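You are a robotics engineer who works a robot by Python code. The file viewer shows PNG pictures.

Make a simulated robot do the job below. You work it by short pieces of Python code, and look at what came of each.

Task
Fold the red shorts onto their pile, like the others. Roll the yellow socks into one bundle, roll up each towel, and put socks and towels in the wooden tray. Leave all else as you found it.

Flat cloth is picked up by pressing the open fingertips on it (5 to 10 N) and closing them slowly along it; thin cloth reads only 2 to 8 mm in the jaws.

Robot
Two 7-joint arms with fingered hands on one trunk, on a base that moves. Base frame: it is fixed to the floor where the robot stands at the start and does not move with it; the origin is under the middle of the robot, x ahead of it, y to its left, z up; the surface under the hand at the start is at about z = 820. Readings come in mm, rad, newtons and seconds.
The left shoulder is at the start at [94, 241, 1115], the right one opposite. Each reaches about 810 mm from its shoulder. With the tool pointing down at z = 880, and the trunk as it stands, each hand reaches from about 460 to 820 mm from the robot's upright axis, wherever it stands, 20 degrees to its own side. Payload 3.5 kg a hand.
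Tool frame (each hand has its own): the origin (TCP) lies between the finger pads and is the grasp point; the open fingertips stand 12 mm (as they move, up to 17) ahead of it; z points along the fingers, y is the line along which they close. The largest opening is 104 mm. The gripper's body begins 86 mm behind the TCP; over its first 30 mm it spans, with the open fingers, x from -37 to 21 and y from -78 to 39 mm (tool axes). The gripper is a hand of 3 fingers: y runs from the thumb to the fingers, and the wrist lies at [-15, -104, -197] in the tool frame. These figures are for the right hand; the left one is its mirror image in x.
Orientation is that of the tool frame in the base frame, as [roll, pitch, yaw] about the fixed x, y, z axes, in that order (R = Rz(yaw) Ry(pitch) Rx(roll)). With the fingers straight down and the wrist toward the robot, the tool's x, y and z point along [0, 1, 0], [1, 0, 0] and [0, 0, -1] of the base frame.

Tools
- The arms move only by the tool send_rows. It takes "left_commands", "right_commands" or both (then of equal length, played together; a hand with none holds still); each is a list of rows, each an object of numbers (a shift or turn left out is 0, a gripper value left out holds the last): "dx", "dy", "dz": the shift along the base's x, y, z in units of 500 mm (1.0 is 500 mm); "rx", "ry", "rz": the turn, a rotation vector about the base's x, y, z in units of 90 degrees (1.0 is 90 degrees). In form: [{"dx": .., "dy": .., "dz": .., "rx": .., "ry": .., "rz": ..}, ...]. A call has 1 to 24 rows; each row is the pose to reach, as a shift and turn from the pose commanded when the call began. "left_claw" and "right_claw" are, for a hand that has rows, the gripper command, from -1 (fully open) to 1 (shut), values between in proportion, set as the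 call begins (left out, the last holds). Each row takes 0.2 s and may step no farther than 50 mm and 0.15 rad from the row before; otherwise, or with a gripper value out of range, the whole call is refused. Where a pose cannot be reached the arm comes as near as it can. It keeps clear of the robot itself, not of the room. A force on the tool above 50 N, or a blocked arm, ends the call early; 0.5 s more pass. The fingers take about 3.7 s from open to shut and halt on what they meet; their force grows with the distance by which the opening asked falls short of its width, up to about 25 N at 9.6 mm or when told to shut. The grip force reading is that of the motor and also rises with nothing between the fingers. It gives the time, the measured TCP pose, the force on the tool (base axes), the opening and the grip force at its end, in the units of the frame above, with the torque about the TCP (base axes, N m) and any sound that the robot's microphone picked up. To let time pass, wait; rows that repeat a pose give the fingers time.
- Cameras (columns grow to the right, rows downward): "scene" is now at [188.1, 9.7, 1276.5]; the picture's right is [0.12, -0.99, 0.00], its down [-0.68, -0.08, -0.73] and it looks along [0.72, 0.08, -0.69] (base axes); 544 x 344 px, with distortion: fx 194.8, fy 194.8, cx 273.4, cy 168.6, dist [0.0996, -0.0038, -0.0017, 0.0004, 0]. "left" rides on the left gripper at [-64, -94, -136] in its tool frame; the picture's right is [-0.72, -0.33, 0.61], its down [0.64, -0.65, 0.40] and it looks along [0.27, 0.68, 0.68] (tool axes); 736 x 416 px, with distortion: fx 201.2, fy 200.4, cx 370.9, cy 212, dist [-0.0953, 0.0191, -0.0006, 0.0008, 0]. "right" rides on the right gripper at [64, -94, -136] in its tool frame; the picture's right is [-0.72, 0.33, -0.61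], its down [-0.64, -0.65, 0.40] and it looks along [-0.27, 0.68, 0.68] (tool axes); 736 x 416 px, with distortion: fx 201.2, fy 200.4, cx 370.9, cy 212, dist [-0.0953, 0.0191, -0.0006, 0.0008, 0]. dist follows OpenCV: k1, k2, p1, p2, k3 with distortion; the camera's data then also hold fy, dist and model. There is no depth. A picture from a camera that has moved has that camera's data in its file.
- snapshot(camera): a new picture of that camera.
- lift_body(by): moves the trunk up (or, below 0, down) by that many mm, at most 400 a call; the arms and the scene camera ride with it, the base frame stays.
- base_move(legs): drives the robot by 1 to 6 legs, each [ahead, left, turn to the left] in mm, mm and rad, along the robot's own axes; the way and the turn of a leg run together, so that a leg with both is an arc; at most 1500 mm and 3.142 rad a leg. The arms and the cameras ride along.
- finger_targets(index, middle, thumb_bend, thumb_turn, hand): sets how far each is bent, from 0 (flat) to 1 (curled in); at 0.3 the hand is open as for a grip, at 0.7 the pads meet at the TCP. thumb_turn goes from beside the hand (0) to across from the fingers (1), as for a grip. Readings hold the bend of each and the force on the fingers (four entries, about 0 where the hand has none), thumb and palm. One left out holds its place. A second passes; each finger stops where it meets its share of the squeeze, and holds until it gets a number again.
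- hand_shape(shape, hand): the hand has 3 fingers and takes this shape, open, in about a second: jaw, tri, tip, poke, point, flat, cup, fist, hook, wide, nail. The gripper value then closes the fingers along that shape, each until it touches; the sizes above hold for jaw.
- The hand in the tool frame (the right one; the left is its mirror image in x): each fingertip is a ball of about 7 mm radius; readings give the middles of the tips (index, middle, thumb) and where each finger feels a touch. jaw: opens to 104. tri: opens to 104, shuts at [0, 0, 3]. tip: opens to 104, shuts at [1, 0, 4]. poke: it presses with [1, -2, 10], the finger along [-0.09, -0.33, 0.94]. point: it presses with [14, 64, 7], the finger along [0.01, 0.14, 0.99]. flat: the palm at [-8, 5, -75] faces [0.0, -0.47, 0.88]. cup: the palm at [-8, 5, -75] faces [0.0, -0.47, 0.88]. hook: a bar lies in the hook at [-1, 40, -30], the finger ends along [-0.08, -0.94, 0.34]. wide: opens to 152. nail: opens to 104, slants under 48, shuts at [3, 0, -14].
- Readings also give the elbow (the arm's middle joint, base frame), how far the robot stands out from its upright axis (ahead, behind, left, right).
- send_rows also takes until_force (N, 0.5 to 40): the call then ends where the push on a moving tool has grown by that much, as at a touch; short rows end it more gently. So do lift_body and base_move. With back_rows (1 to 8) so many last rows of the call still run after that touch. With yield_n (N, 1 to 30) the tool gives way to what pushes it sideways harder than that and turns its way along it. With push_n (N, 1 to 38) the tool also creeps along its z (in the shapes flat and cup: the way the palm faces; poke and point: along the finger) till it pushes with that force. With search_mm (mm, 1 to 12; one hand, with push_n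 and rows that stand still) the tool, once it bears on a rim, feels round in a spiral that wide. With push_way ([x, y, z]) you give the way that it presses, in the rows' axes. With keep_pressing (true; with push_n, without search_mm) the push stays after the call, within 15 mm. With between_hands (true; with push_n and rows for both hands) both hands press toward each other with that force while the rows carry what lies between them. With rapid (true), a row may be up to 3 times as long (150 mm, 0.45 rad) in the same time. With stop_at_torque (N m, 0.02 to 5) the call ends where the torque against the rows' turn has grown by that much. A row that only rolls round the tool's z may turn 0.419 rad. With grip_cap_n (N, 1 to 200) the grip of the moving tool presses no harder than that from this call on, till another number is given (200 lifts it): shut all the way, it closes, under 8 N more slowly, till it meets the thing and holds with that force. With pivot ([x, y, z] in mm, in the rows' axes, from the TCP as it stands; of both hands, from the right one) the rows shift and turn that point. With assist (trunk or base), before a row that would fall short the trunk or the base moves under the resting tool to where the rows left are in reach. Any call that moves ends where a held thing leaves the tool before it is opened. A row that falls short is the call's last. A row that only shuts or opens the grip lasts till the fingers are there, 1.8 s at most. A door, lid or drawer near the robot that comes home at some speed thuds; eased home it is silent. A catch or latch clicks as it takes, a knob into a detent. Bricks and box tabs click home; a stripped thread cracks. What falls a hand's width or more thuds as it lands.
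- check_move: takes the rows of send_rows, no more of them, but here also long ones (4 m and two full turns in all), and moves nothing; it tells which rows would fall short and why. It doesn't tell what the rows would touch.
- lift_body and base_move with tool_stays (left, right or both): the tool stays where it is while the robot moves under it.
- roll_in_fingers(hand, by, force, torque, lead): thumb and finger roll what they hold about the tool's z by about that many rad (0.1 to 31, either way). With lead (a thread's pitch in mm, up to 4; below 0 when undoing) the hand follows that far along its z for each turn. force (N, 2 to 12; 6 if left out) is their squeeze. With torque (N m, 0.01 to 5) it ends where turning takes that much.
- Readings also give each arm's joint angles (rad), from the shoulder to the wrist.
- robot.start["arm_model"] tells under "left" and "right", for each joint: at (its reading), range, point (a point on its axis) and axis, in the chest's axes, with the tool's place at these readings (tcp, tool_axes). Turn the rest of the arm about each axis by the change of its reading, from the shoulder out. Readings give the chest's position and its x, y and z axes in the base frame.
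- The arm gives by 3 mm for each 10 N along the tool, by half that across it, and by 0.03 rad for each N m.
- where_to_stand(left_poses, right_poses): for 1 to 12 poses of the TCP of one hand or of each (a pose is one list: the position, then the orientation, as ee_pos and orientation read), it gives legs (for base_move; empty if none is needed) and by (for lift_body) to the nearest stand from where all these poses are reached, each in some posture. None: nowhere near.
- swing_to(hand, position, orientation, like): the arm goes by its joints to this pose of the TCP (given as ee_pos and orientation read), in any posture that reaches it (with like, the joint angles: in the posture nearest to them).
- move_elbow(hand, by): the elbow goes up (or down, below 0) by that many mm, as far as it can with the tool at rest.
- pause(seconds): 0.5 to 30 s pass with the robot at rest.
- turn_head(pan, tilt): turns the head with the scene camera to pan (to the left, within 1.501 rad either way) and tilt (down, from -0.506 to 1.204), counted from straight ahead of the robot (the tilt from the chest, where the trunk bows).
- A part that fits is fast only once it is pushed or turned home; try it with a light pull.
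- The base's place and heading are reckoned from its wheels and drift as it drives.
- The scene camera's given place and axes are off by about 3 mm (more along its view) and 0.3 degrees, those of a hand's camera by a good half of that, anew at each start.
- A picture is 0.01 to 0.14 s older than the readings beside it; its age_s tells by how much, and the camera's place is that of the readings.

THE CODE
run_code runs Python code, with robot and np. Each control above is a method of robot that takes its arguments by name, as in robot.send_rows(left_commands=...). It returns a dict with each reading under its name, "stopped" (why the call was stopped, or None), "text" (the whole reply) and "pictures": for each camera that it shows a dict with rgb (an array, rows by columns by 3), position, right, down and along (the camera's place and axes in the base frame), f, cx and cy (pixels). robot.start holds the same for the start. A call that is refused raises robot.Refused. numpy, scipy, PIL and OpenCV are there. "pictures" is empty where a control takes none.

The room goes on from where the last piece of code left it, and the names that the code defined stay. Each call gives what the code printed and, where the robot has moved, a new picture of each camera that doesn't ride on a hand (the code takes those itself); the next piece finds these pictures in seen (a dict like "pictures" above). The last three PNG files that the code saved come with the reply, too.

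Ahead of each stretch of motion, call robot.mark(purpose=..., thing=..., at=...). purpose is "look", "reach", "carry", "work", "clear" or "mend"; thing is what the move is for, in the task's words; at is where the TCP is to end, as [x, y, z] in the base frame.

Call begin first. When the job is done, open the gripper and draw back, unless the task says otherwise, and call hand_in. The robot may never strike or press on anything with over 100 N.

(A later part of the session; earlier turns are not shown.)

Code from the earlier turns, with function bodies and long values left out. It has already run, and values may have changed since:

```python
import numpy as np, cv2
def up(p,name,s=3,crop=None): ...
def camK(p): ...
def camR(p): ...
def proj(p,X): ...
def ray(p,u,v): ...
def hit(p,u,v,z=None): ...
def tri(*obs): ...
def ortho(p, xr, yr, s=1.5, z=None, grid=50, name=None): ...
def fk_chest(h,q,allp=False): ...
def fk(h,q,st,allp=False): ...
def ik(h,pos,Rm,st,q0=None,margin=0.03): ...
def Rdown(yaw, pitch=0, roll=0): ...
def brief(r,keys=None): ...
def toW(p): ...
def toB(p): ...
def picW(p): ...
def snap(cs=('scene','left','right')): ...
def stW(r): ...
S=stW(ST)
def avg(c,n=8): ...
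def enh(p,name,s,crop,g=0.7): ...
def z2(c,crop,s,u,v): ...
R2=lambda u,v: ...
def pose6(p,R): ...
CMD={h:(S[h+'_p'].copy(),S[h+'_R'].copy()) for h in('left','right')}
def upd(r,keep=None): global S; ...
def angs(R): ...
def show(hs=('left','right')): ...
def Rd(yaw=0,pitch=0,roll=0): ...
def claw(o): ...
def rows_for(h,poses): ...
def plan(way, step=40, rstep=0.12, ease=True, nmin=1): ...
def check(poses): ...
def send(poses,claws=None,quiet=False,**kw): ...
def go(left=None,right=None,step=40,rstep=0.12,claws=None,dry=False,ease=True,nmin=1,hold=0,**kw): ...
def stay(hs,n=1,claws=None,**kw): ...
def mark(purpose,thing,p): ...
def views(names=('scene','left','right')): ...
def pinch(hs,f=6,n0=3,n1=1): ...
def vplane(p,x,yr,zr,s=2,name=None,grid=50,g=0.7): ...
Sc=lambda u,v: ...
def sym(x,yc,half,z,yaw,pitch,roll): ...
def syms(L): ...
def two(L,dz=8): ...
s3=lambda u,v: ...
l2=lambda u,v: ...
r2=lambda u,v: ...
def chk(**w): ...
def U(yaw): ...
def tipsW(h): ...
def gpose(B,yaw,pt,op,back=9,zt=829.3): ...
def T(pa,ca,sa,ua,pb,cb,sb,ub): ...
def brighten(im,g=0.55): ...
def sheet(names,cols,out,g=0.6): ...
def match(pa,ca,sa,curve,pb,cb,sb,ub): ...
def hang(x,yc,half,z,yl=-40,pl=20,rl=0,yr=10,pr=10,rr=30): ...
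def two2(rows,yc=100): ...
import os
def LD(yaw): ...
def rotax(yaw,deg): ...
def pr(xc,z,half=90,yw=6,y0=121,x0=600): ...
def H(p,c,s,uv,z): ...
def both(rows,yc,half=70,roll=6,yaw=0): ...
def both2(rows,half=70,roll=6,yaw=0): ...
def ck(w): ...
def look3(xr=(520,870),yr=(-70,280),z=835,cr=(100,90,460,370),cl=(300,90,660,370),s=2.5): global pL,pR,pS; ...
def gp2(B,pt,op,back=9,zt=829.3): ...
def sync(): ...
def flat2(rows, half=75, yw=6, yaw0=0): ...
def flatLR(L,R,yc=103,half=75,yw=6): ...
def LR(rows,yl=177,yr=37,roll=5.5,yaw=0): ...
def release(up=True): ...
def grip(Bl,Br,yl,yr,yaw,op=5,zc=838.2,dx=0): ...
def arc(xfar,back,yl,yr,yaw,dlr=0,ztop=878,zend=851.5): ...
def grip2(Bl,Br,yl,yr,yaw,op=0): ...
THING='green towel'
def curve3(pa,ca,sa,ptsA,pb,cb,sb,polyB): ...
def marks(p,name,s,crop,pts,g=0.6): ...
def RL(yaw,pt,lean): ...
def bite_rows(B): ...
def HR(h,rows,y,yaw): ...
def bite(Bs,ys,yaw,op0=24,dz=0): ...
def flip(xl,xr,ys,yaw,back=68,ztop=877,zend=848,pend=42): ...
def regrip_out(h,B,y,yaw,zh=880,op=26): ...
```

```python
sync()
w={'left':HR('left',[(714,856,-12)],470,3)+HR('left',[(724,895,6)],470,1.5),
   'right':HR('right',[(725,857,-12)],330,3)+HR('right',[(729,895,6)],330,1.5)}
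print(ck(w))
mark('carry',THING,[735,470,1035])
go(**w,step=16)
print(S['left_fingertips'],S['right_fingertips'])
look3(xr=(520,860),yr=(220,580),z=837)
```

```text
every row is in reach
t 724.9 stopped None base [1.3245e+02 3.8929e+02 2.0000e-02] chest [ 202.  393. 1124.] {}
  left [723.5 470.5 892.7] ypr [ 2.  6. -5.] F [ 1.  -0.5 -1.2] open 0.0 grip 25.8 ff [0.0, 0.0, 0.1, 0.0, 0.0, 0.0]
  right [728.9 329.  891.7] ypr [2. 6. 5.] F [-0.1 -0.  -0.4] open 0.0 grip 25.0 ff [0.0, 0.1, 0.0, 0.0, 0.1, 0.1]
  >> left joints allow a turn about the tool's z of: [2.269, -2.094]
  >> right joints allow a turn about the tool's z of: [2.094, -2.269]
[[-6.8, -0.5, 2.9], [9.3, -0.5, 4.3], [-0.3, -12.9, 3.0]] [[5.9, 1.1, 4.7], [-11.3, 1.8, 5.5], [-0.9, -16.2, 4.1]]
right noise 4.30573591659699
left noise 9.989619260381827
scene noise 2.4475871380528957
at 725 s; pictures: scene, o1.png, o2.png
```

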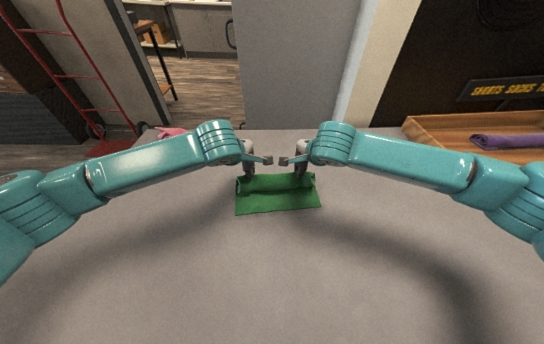

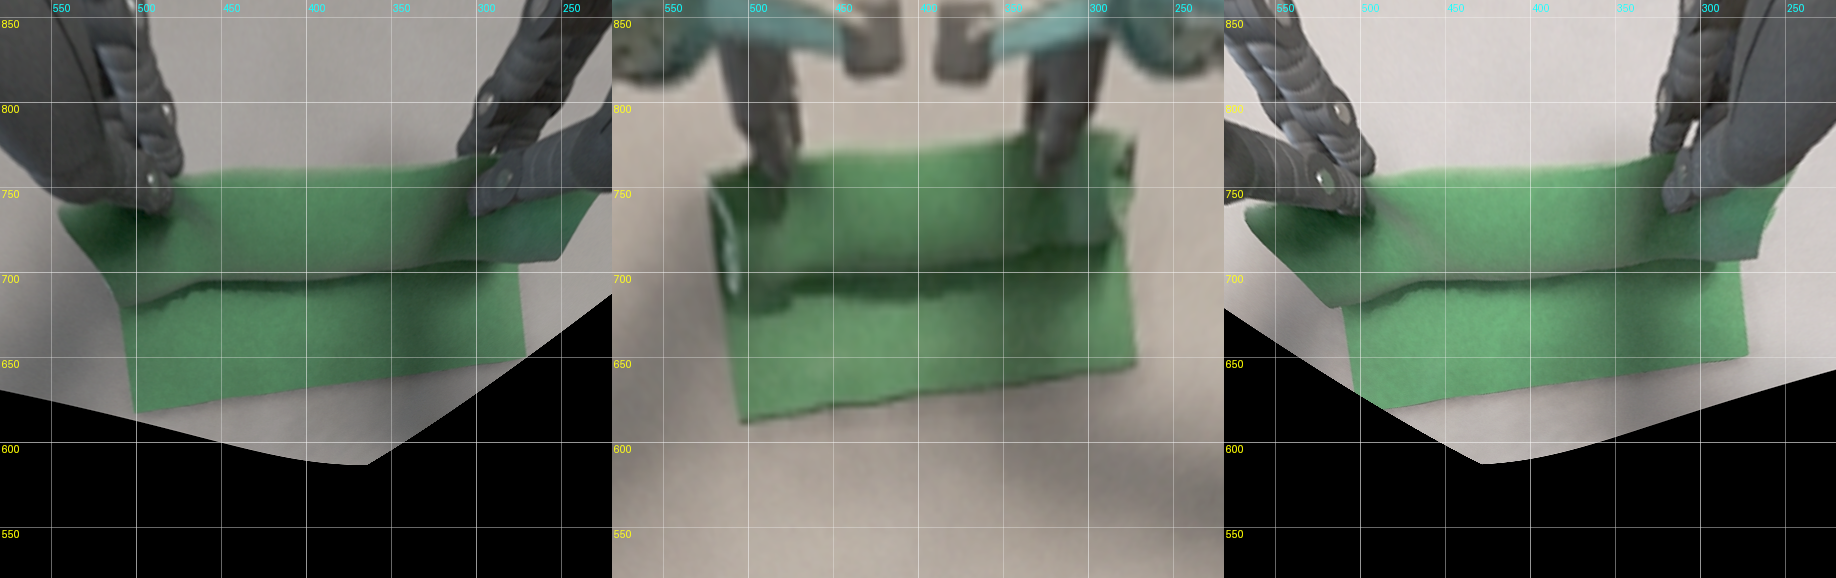

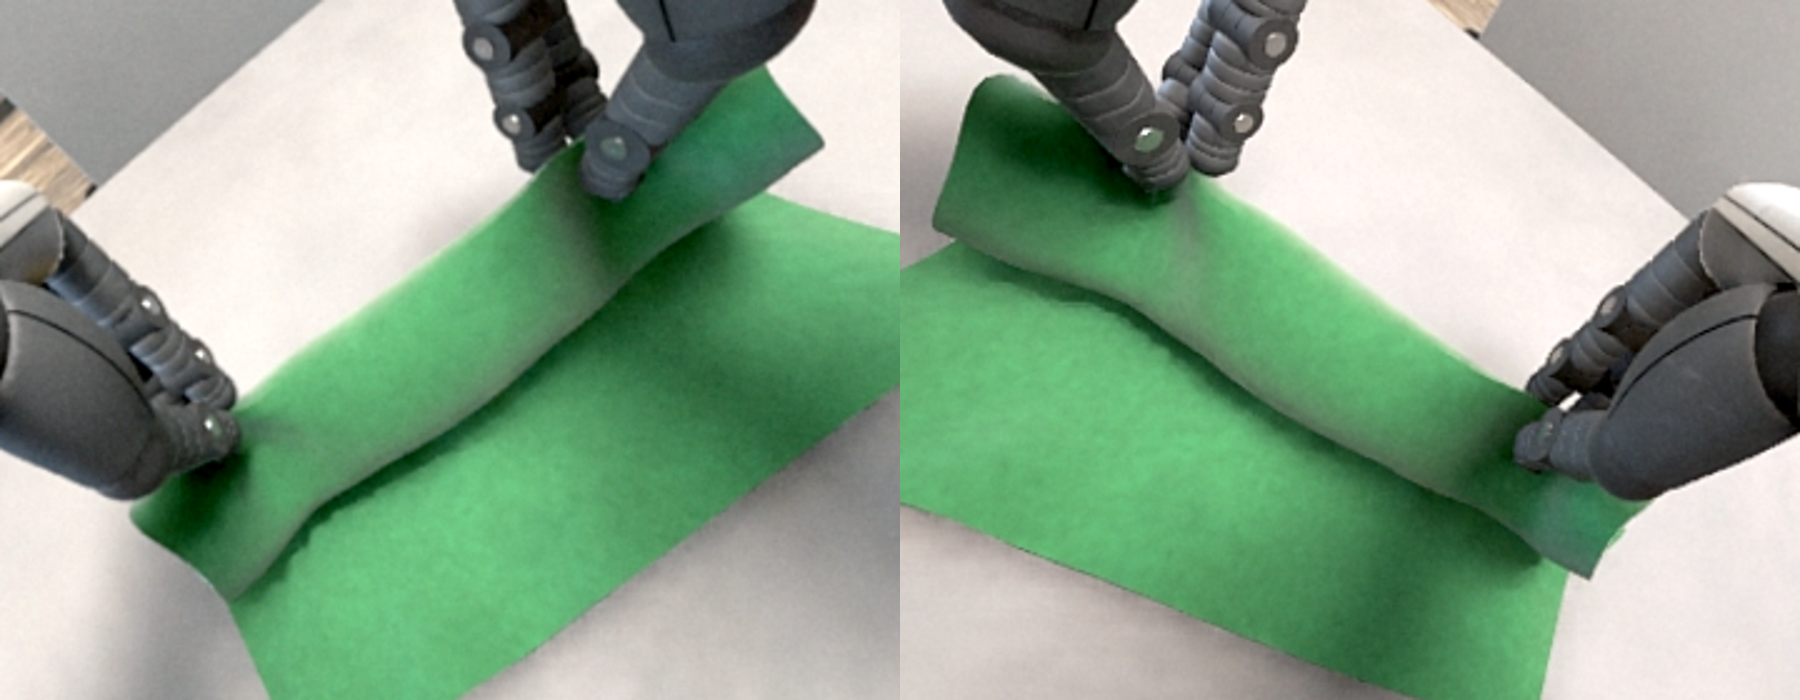

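```python
sync()
print(S['base'])
w={'left':HR('left',[(735,1035,20)],455,1),'right':HR('right',[(737,1033,20)],315,1)}
print(ck(w))
mark('carry',THING,[845,-365,861])
go(**w,step=32,quiet=True)
bx,by,bh=S['base']
d=np.array([147-bx,-392-by]); a=bh-0.01
leg=[float(d[0]*np.cos(a)+d[1]*np.sin(a)),float(-d[0]*np.sin(a)+d[1]*np.cos(a)),float(-bh)]
print(leg)
look3(xr=(520,860),yr=(220,580),z=960)
```

```text
[1.32445307e+02 3.89287157e+02 2.10000000e-02]
every row is in reach
[5.9598267167448356, -781.3999879474358, -0.020999999999999908]
right noise 8.21910818178651
left noise 2.1748700094063547
scene noise 2.4985732301641588
at 728 s; pictures: scene, o1.png, o2.png
```

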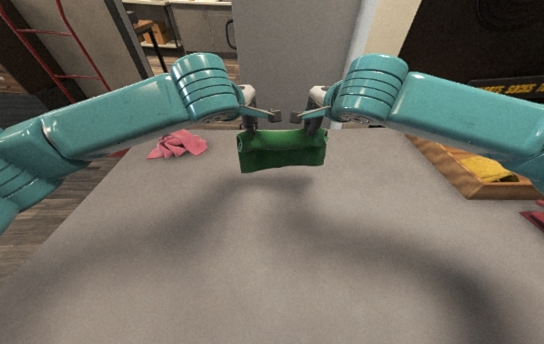

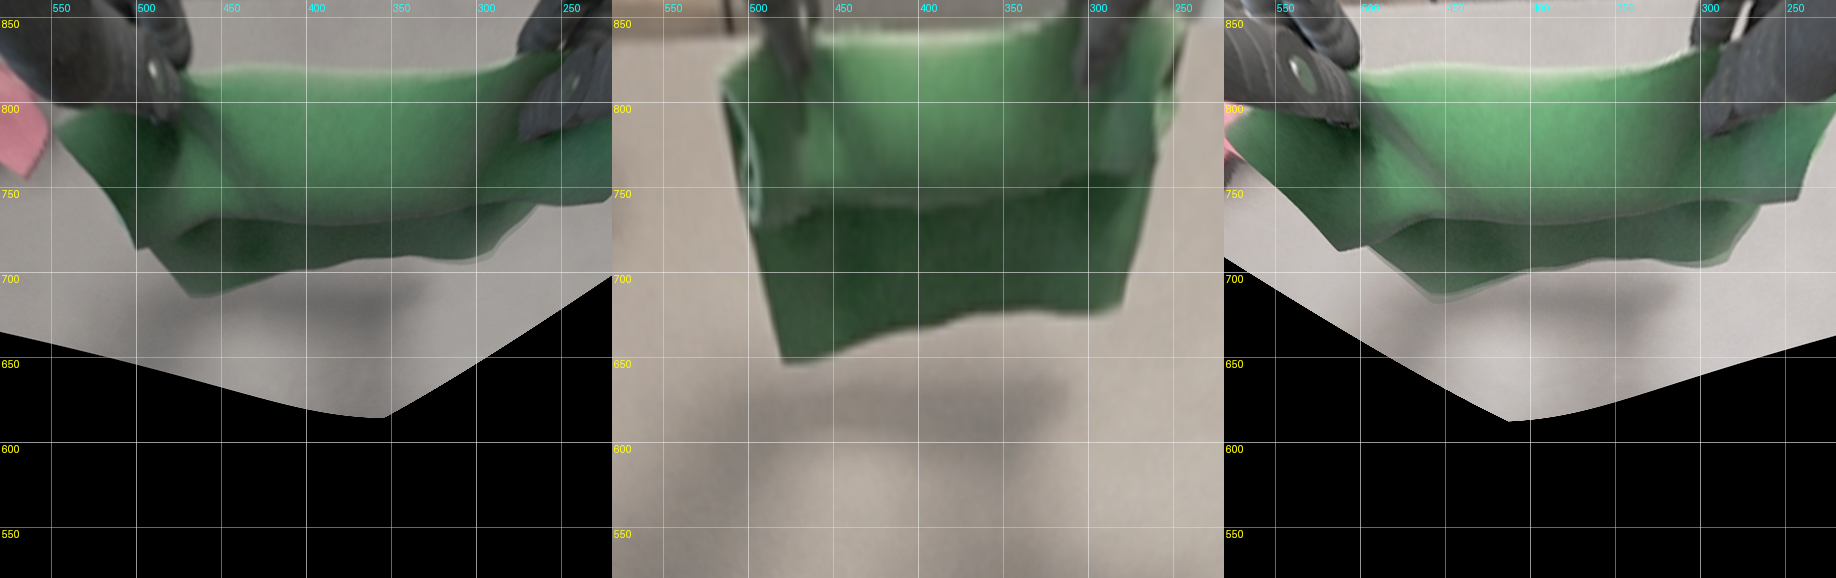

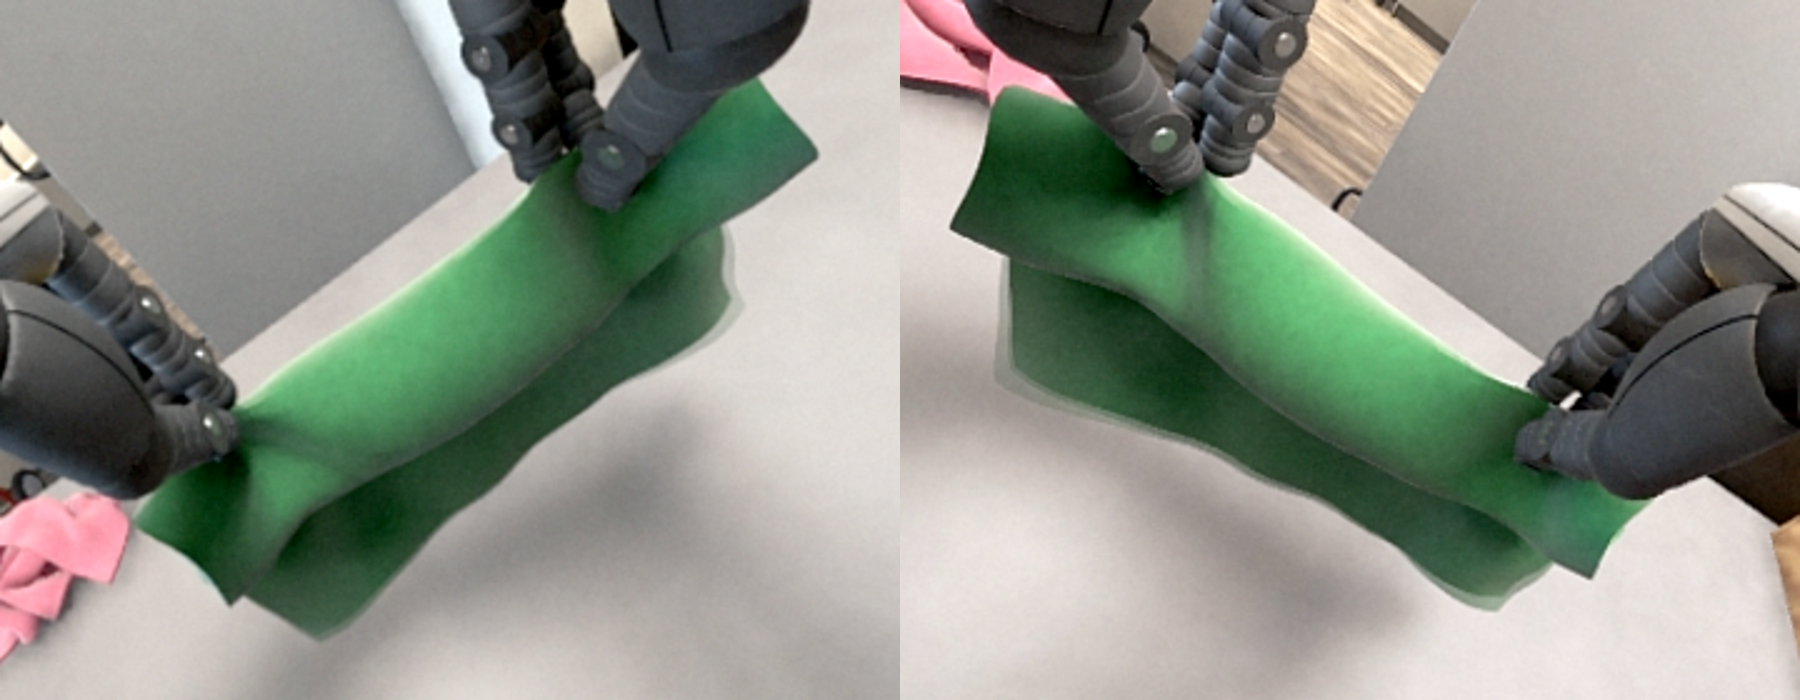

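```python
w={'left':HR('left',[(742,1072,22)],445,1),'right':HR('right',[(744,1068,22)],305,1)}
print(ck(w))
go(**w,step=25,quiet=True)
r=robot.base_move(legs=[leg]); upd(r); show()
pS=avg('scene',4); pL=avg('left',3); pR=avg('right',3)
for p_,n in((pL,'a.png'),(pS,'b.png'),(pR,'c.png')): ortho(p_,(650,1080),(-640,-100),1.15,z=845,grid=50,name=n)
sheet(['a.png','b.png','c.png'],3,'o1.png',g=0.7)
enh(pL,'a.png',1.3,(0,0,736,416),0.6);enh(pR,'b.png',1.3,(0,0,736,416),0.6); sheet(['a.png','b.png'],2,'o2.png',g=1)
for n in('a.png','b.png','c.png'): os.remove(n)
```

```text
every row is in reach
t 733.6 stopped None base [ 1.5609e+02 -3.7419e+02  3.0000e-02] chest [ 228. -368. 1126.] {}
  left [ 768.3 -309.1 1072.1] ypr [ 2. 22. -6.] F [ 0.1 -0.5 -2.1] open 0.0 grip 24.9 ff [0.0, 0.0, 0.0, 0.0, 0.0, 0.1]
  right [ 772.2 -449.  1067.4] ypr [ 2. 22.  6.] F [ 0.7 -0.5  0.1] open 0.0 grip 25.4 ff [0.0, 0.1, 0.0, 0.0, 0.0, 0.0]
scene noise 2.5309917208162336
left noise 4.878907338698439
right noise 4.677899857162765
at 735 s; pictures: scene, o1.png, o2.png
```

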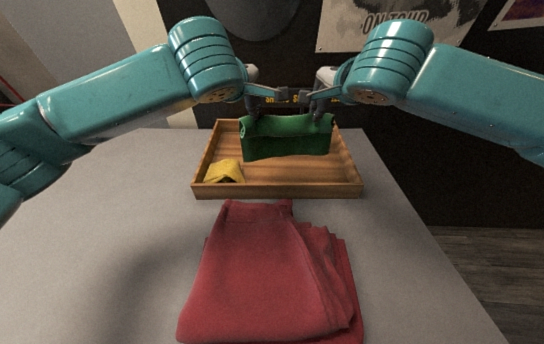

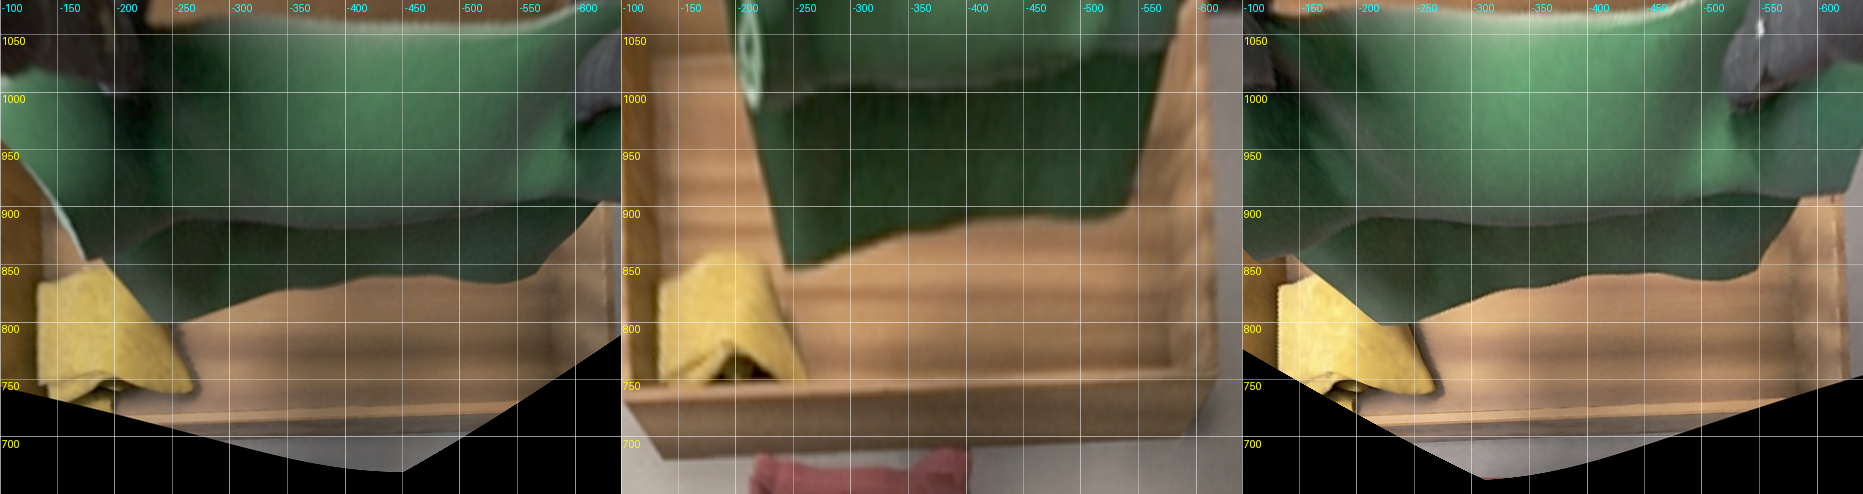

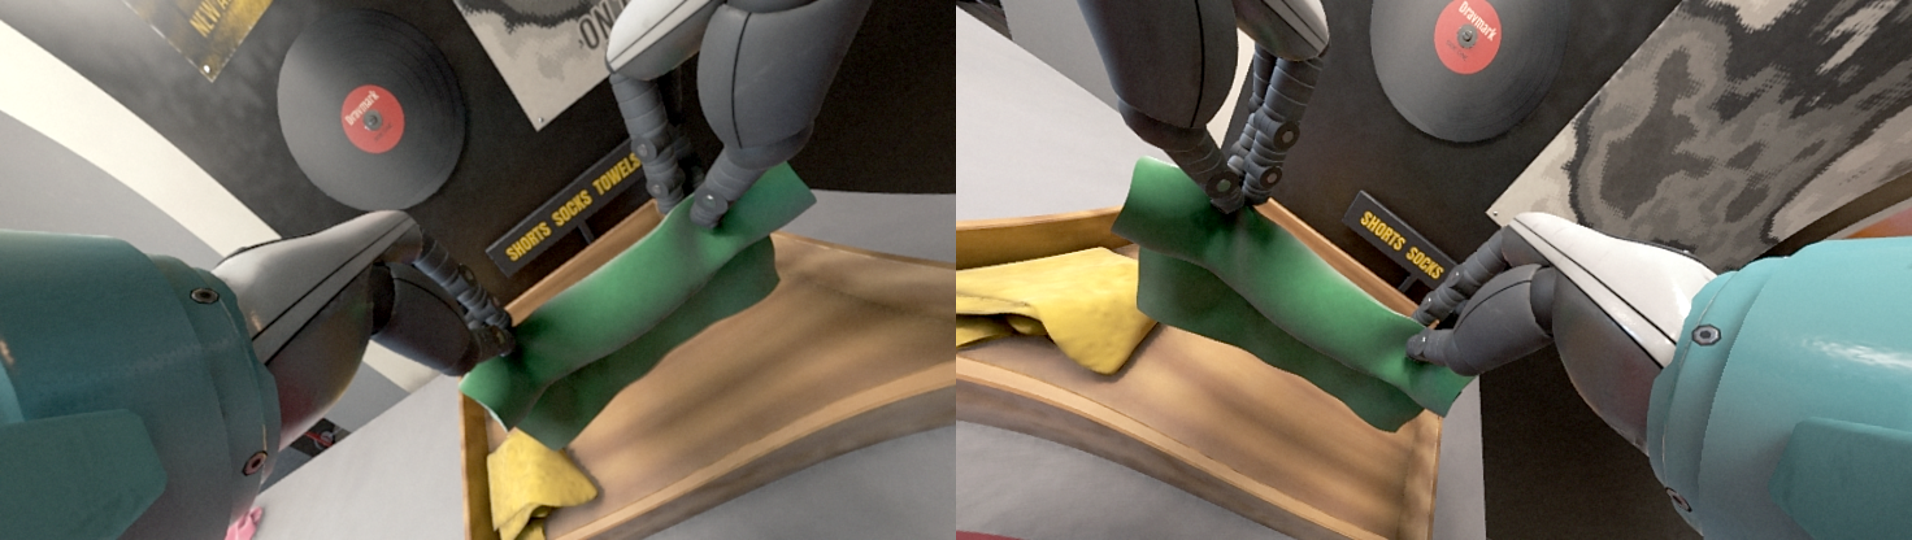

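```python
ortho(pS,(650,1100),(-660,-80),1.6,z=885,grid=50,name='a.png')
ortho(pL,(650,1100),(-660,-80),1.6,z=885,grid=50,name='b.png')
sheet(['a.png','b.png'],2,'o1.png',g=0.7)
ortho(pS,(650,1100),(-660,-80),1.6,z=830,grid=50,name='a.png')
ortho(pR,(650,1100),(-660,-80),1.6,z=830,grid=50,name='b.png')
sheet(['a.png','b.png'],2,'o2.png',g=0.7)
for n in('a.png','b.png'): os.remove(n)
print(sorted(os.listdir('pics'))[-5:],len(os.listdir('pics')))
```

```text
['997_left.png', '998_left.json', '998_left.png', '999_left.json', '999_left.png'] 3370
at 735 s; pictures: o1.png, o2.png
```

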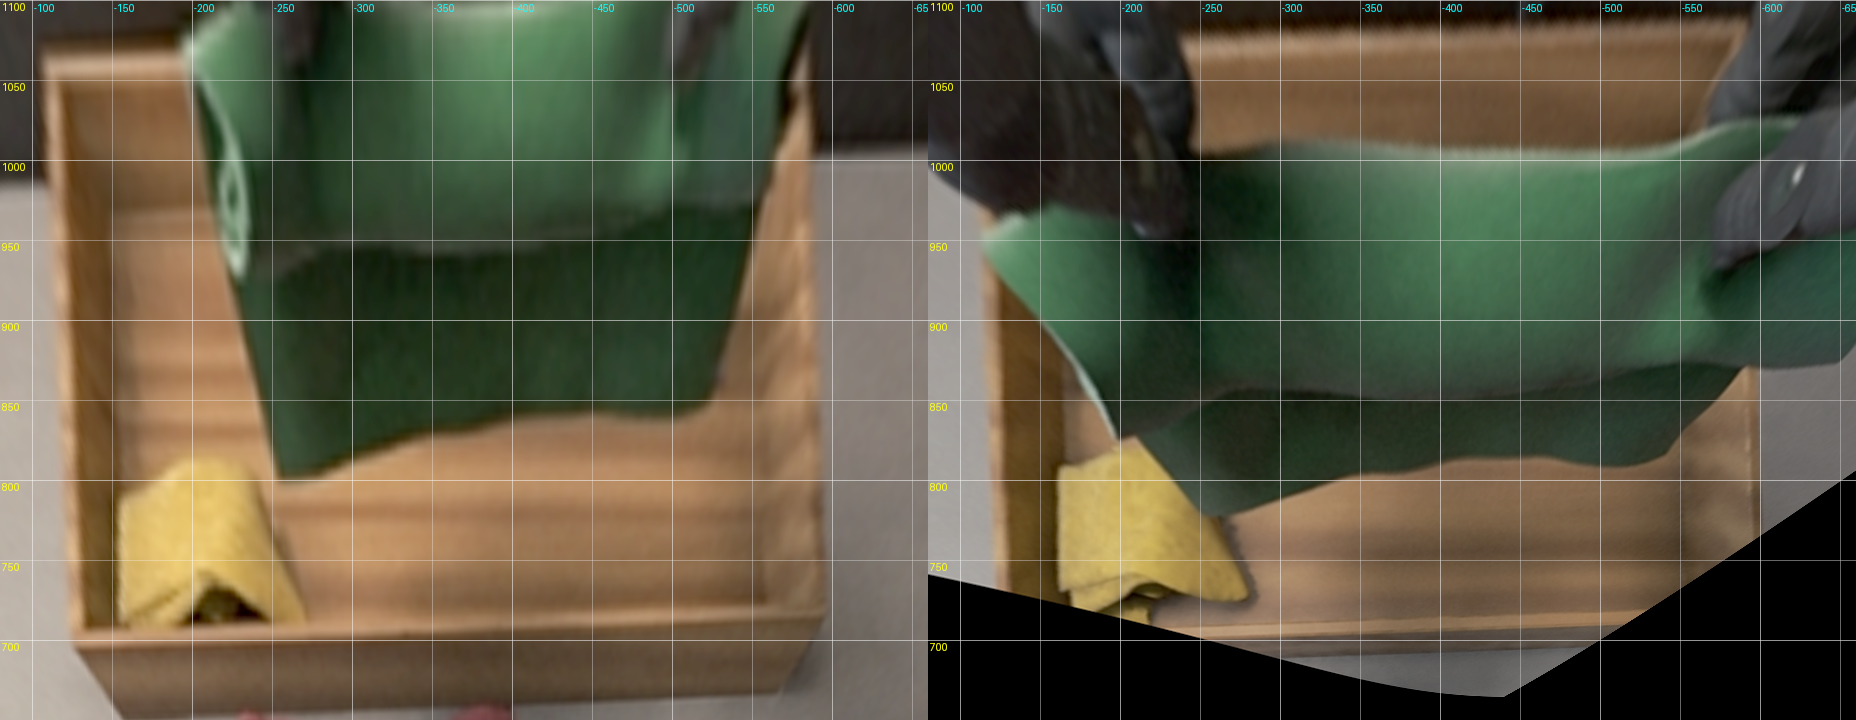

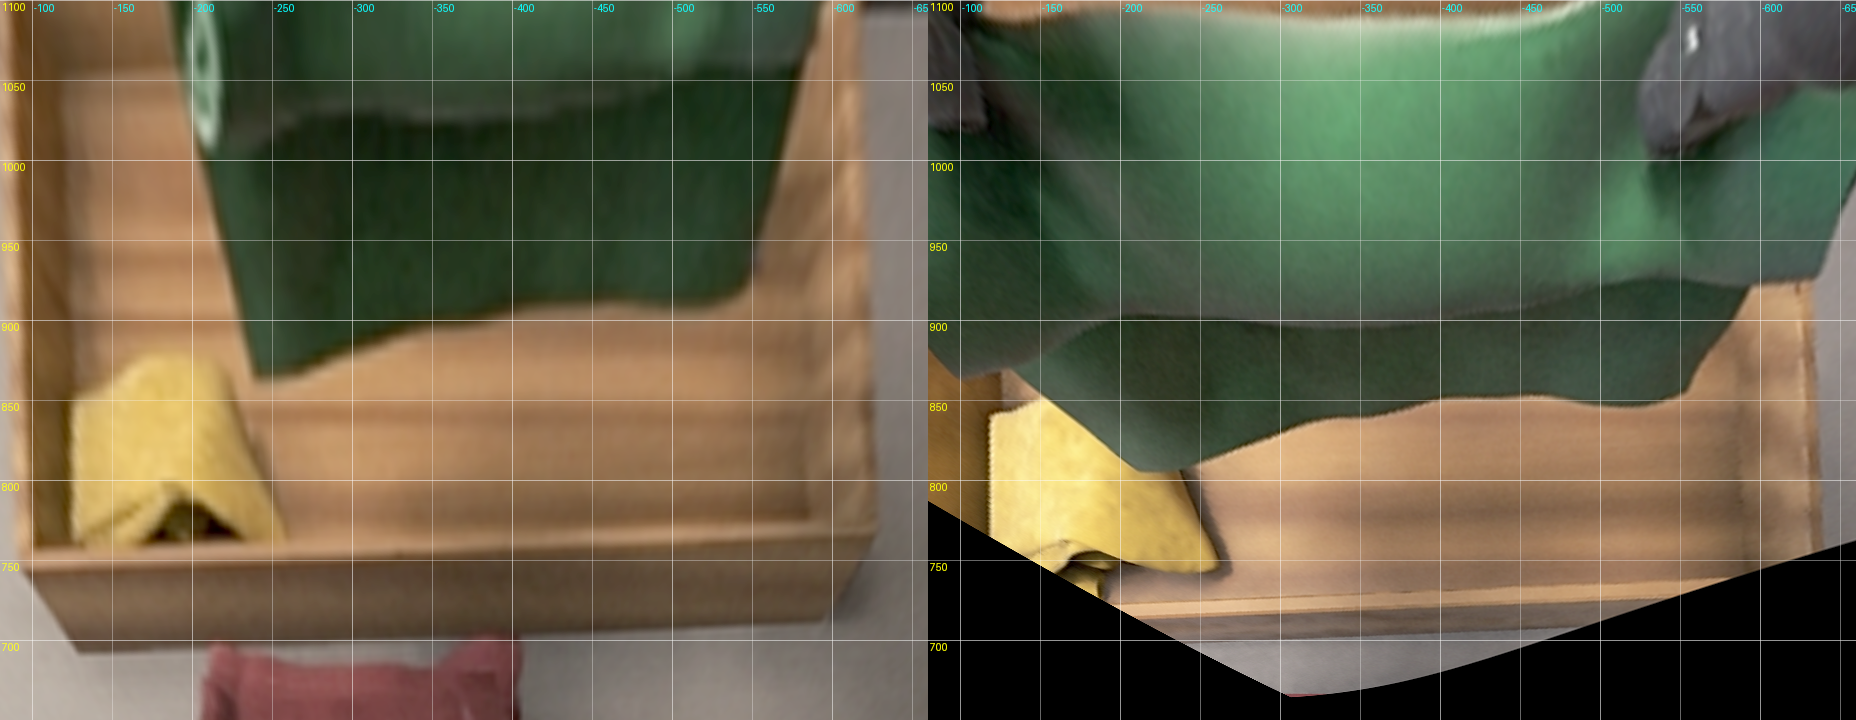

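```python
sync()
yc=-428; yw=2
def two(rows,yc,yw,dzl=0,dxl=0):
    w=both2([(x,yc,z,p) for x,z,p in rows],half=70,roll=5.5,yaw=yw)
    w['left']=[(p+[dxl,0,dzl],R) for p,R in w['left']]
    return w
rows=[(815,1015,24),(845,968,25),(872,940,26),(902,910,27),(921,890,28)]
w=two(rows,yc,yw,dzl=1,dxl=3)
print(ck(w))
w2=two([(894,887,30),(866,872,30),(852,855,30)],yc,yw)
print(ck({h:w[h]+w2[h] for h in w}))
mark('carry',THING,w2['left'][-1][0])
go(**w,step=20)
look3(xr=(690,1050),yr=(-610,-250),z=835)
```

```text
every row is in reach
every row is in reach
t 737.8 stopped None base [ 1.5614e+02 -3.7448e+02  3.0000e-02] chest [ 228. -368. 1126.] {}
  left [ 921.3 -357.7  891.3] ypr [ 2. 28. -6.] F [-0.  -1.  -1.3] open 0.0 grip 24.7 ff [0.1, 0.1, 0.0, 0.0, 0.1, 0.0]
  right [ 922.8 -497.7  890.5] ypr [ 2. 28.  5.] F [ 0.7 -0.1  1.6] open 0.0 grip 25.4 ff [0.1, 0.0, 0.1, 0.0, 0.0, 0.0]
  >> left joints allow a turn about the tool's z of: [0.524, -0.524]
  >> right joints allow a turn about the tool's z of: [1.396, -0.524]
right noise 2.4144108835005573
left noise 2.0096099411231885
scene noise 2.445718621751026
at 738 s; pictures: scene, o1.png, o2.png
```

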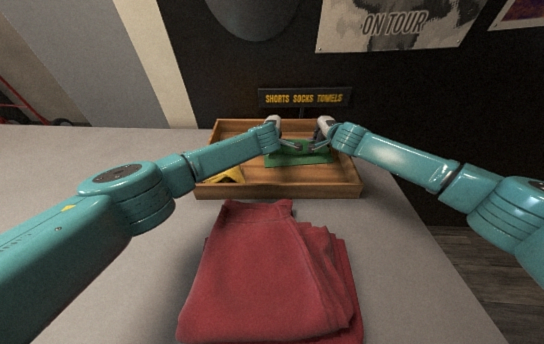

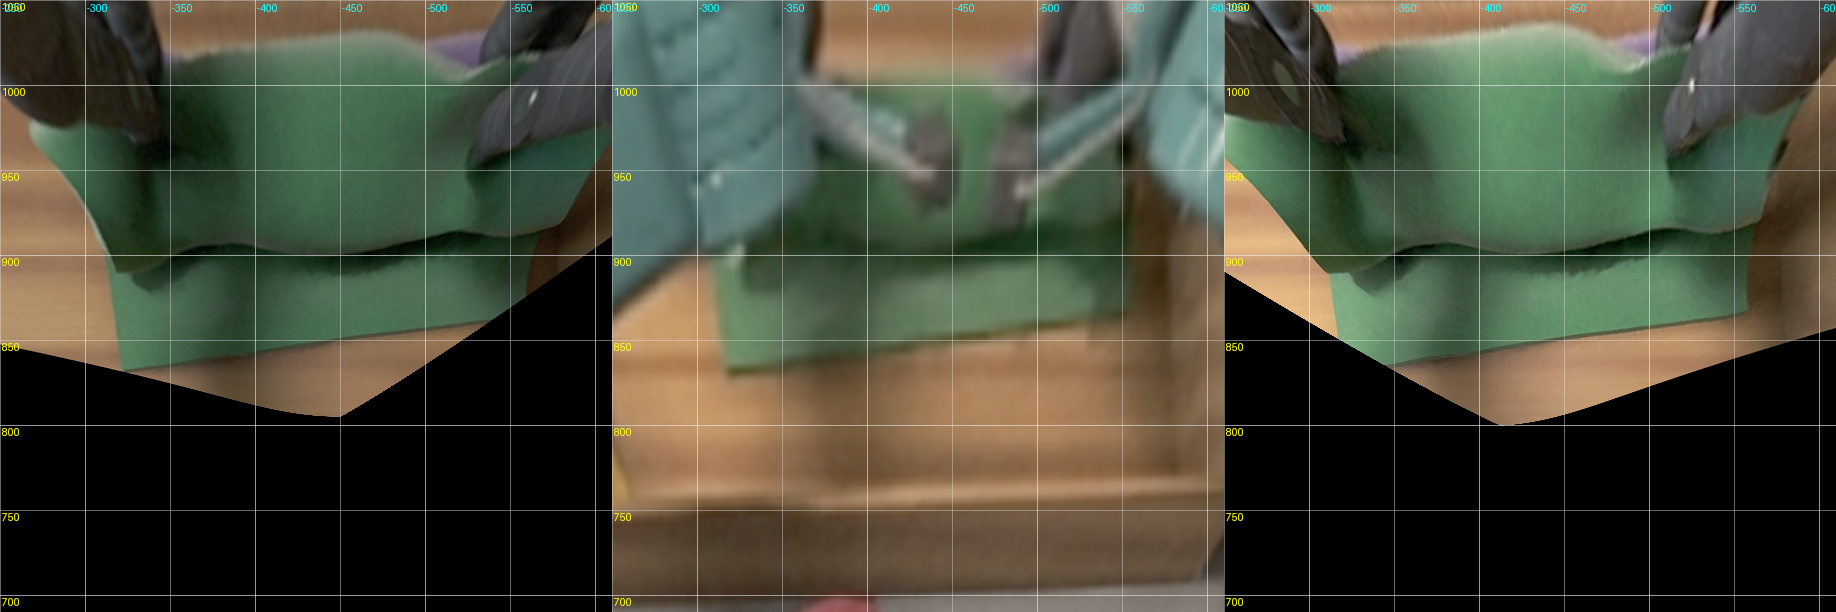

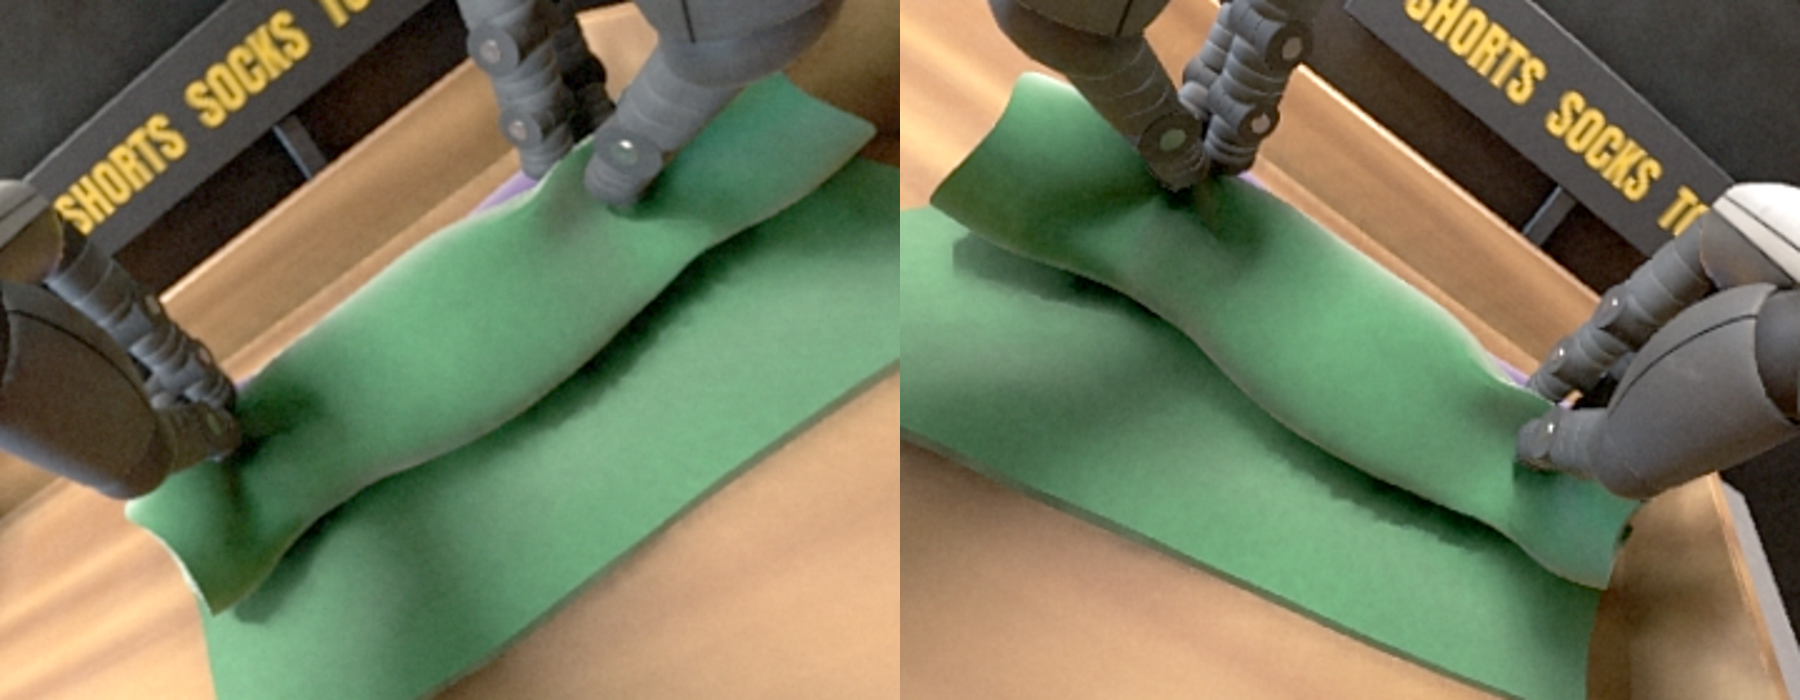

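```python
sync()
w2=two([(895,888,30),(866,873,31),(851,856,31)],yc-1,yw,dxl=-5)
print(ck(w2))
go(**w2,step=14)
look3(xr=(690,1050),yr=(-610,-250),z=840)
```

```text
every row is in reach
t 739.8 stopped None base [ 1.5614e+02 -3.7448e+02  3.0000e-02] chest [ 228. -368. 1125.] {}
  left [ 843.3 -359.8  856.3] ypr [ 2. 31. -6.] F [ 0.4 -2.  -0.3] open 0.0 grip 25.3 ff [0.0, 0.0, 0.0, 0.0, 0.0, 0.0]
  right [ 853.7 -499.9  858.7] ypr [ 2. 31.  6.] F [ 1.6 -1.3  5.6] open 0.0 grip 24.8 ff [0.0, 0.0, 0.0, 0.1, 0.0, 0.1]
  >> left joints allow a turn about the tool's z of: [2.094, -1.222]
  >> right joints allow a turn about the tool's z of: [2.443, -2.443]
right noise 4.041990010103121
left noise 1.9341391879180603
scene noise 2.444671255129959
at 740 s; pictures: scene, o1.png, o2.png
```

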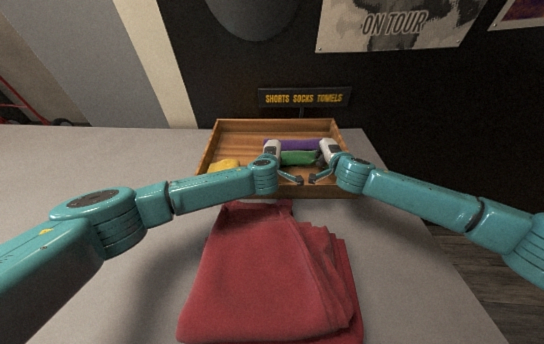

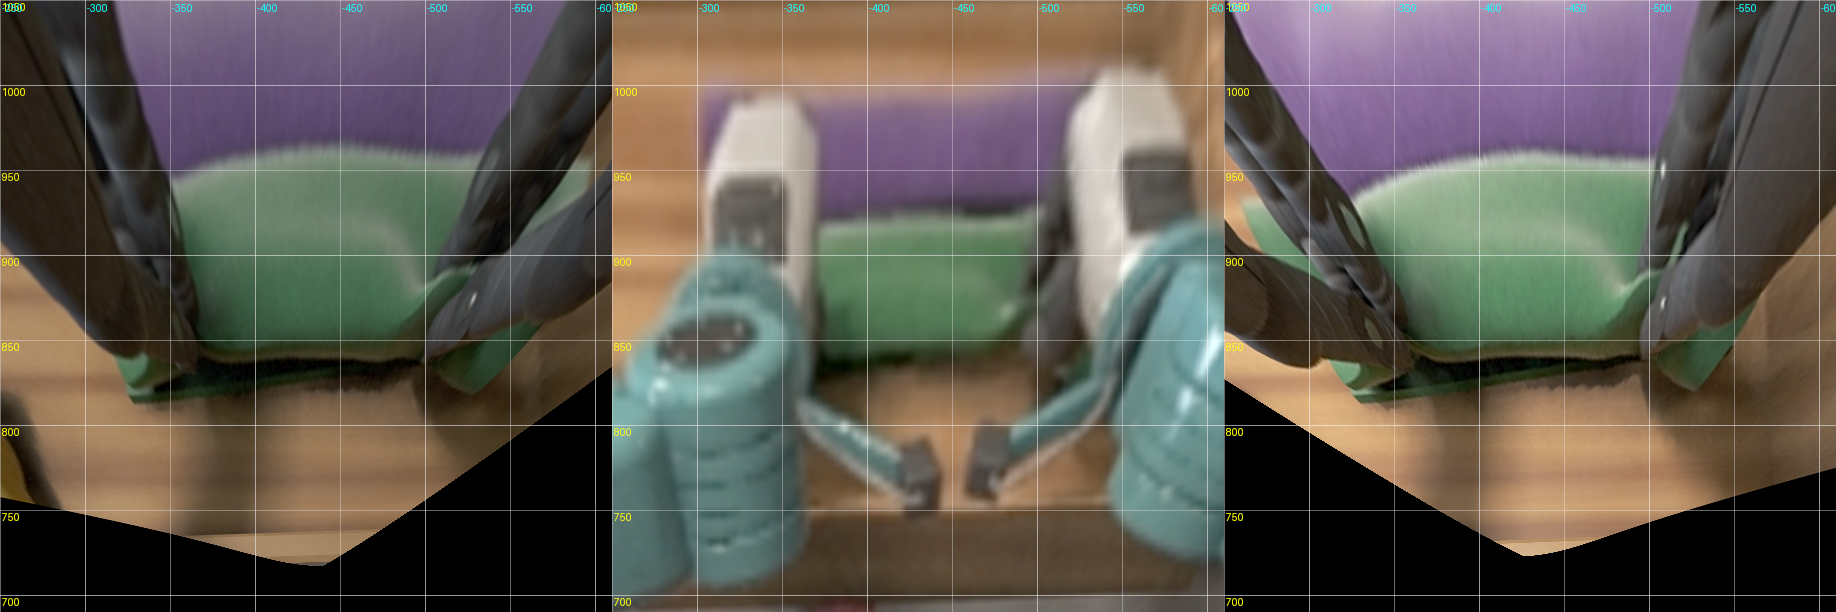

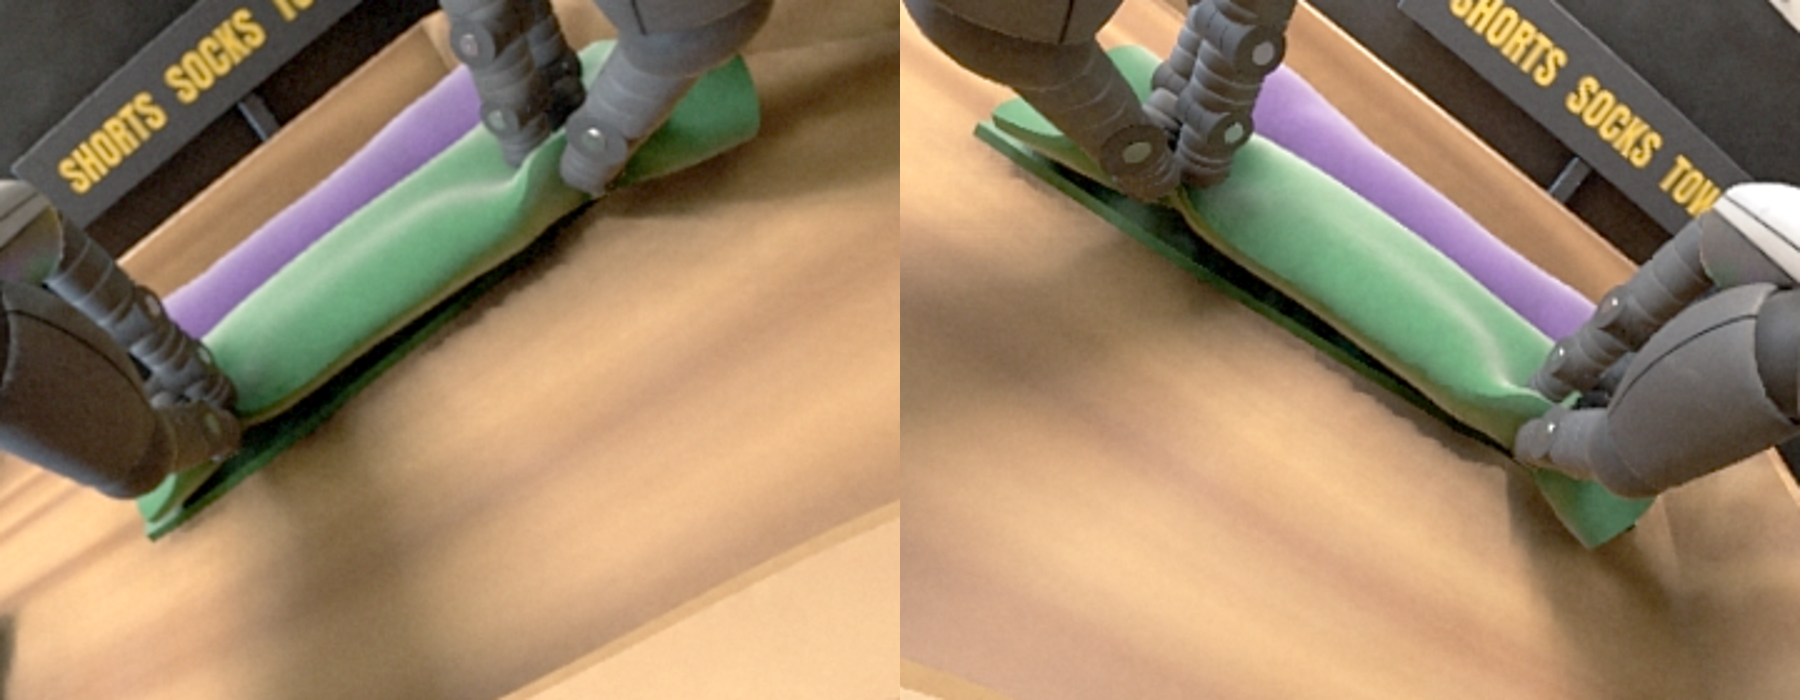

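```python
sync()
L,R=CMD['left'],CMD['right']
mark('clear',THING,[790,-330,1000])
go(left=[(L[0]+[-1,0,3],L[1])],right=[(R[0]+[-1,0,4],R[1])],claws={'left':22,'right':24},hold=2,quiet=True)
w=dict(left=[(L[0]+[-10,0,10],L[1]),(L[0]+[-22,0,30],L[1]),(np.array([790,-330,1000.]),Rd(2,20,-5.5))],
       right=[(R[0]+[-10,0,11],R[1]),(R[0]+[-22,0,31],R[1]),(np.array([790,-500,1000.]),Rd(2,20,5.5))])
print(ck(w))
go(**w,step=24)
look3(xr=(690,1050),yr=(-610,-250),z=845,cl=(250,60,650,380),cr=(90,60,490,380),s=2.3)
```

```text
every row is in reach
t 743.0 stopped None base [ 1.5614e+02 -3.7448e+02  3.0000e-02] chest [ 228. -368. 1125.] {}
  left [ 789.7 -329.2  999.8] ypr [ 2. 20. -5.] F [ 0.2 -1.4 -0.6] open 23.5 grip 0.1 ff [0.1, 0.0, 0.1, 0.0, 0.0, 0.0]
  right [ 790.4 -499.   996.7] ypr [ 2. 20.  6.] F [ 0.7 -0.2  0.3] open 26.2 grip 0.1 ff [0.0, 0.1, 0.0, 0.0, 0.0, 0.1]
  >> left joints allow a turn about the tool's z of: [2.269, -1.745]
  >> right joints allow a turn about the tool's z of: [2.269, -2.967]
right noise 7.362684643255295
left noise 8.352495514562431
scene noise 2.442295086639307
at 743 s; pictures: scene, o1.png, o2.png
```

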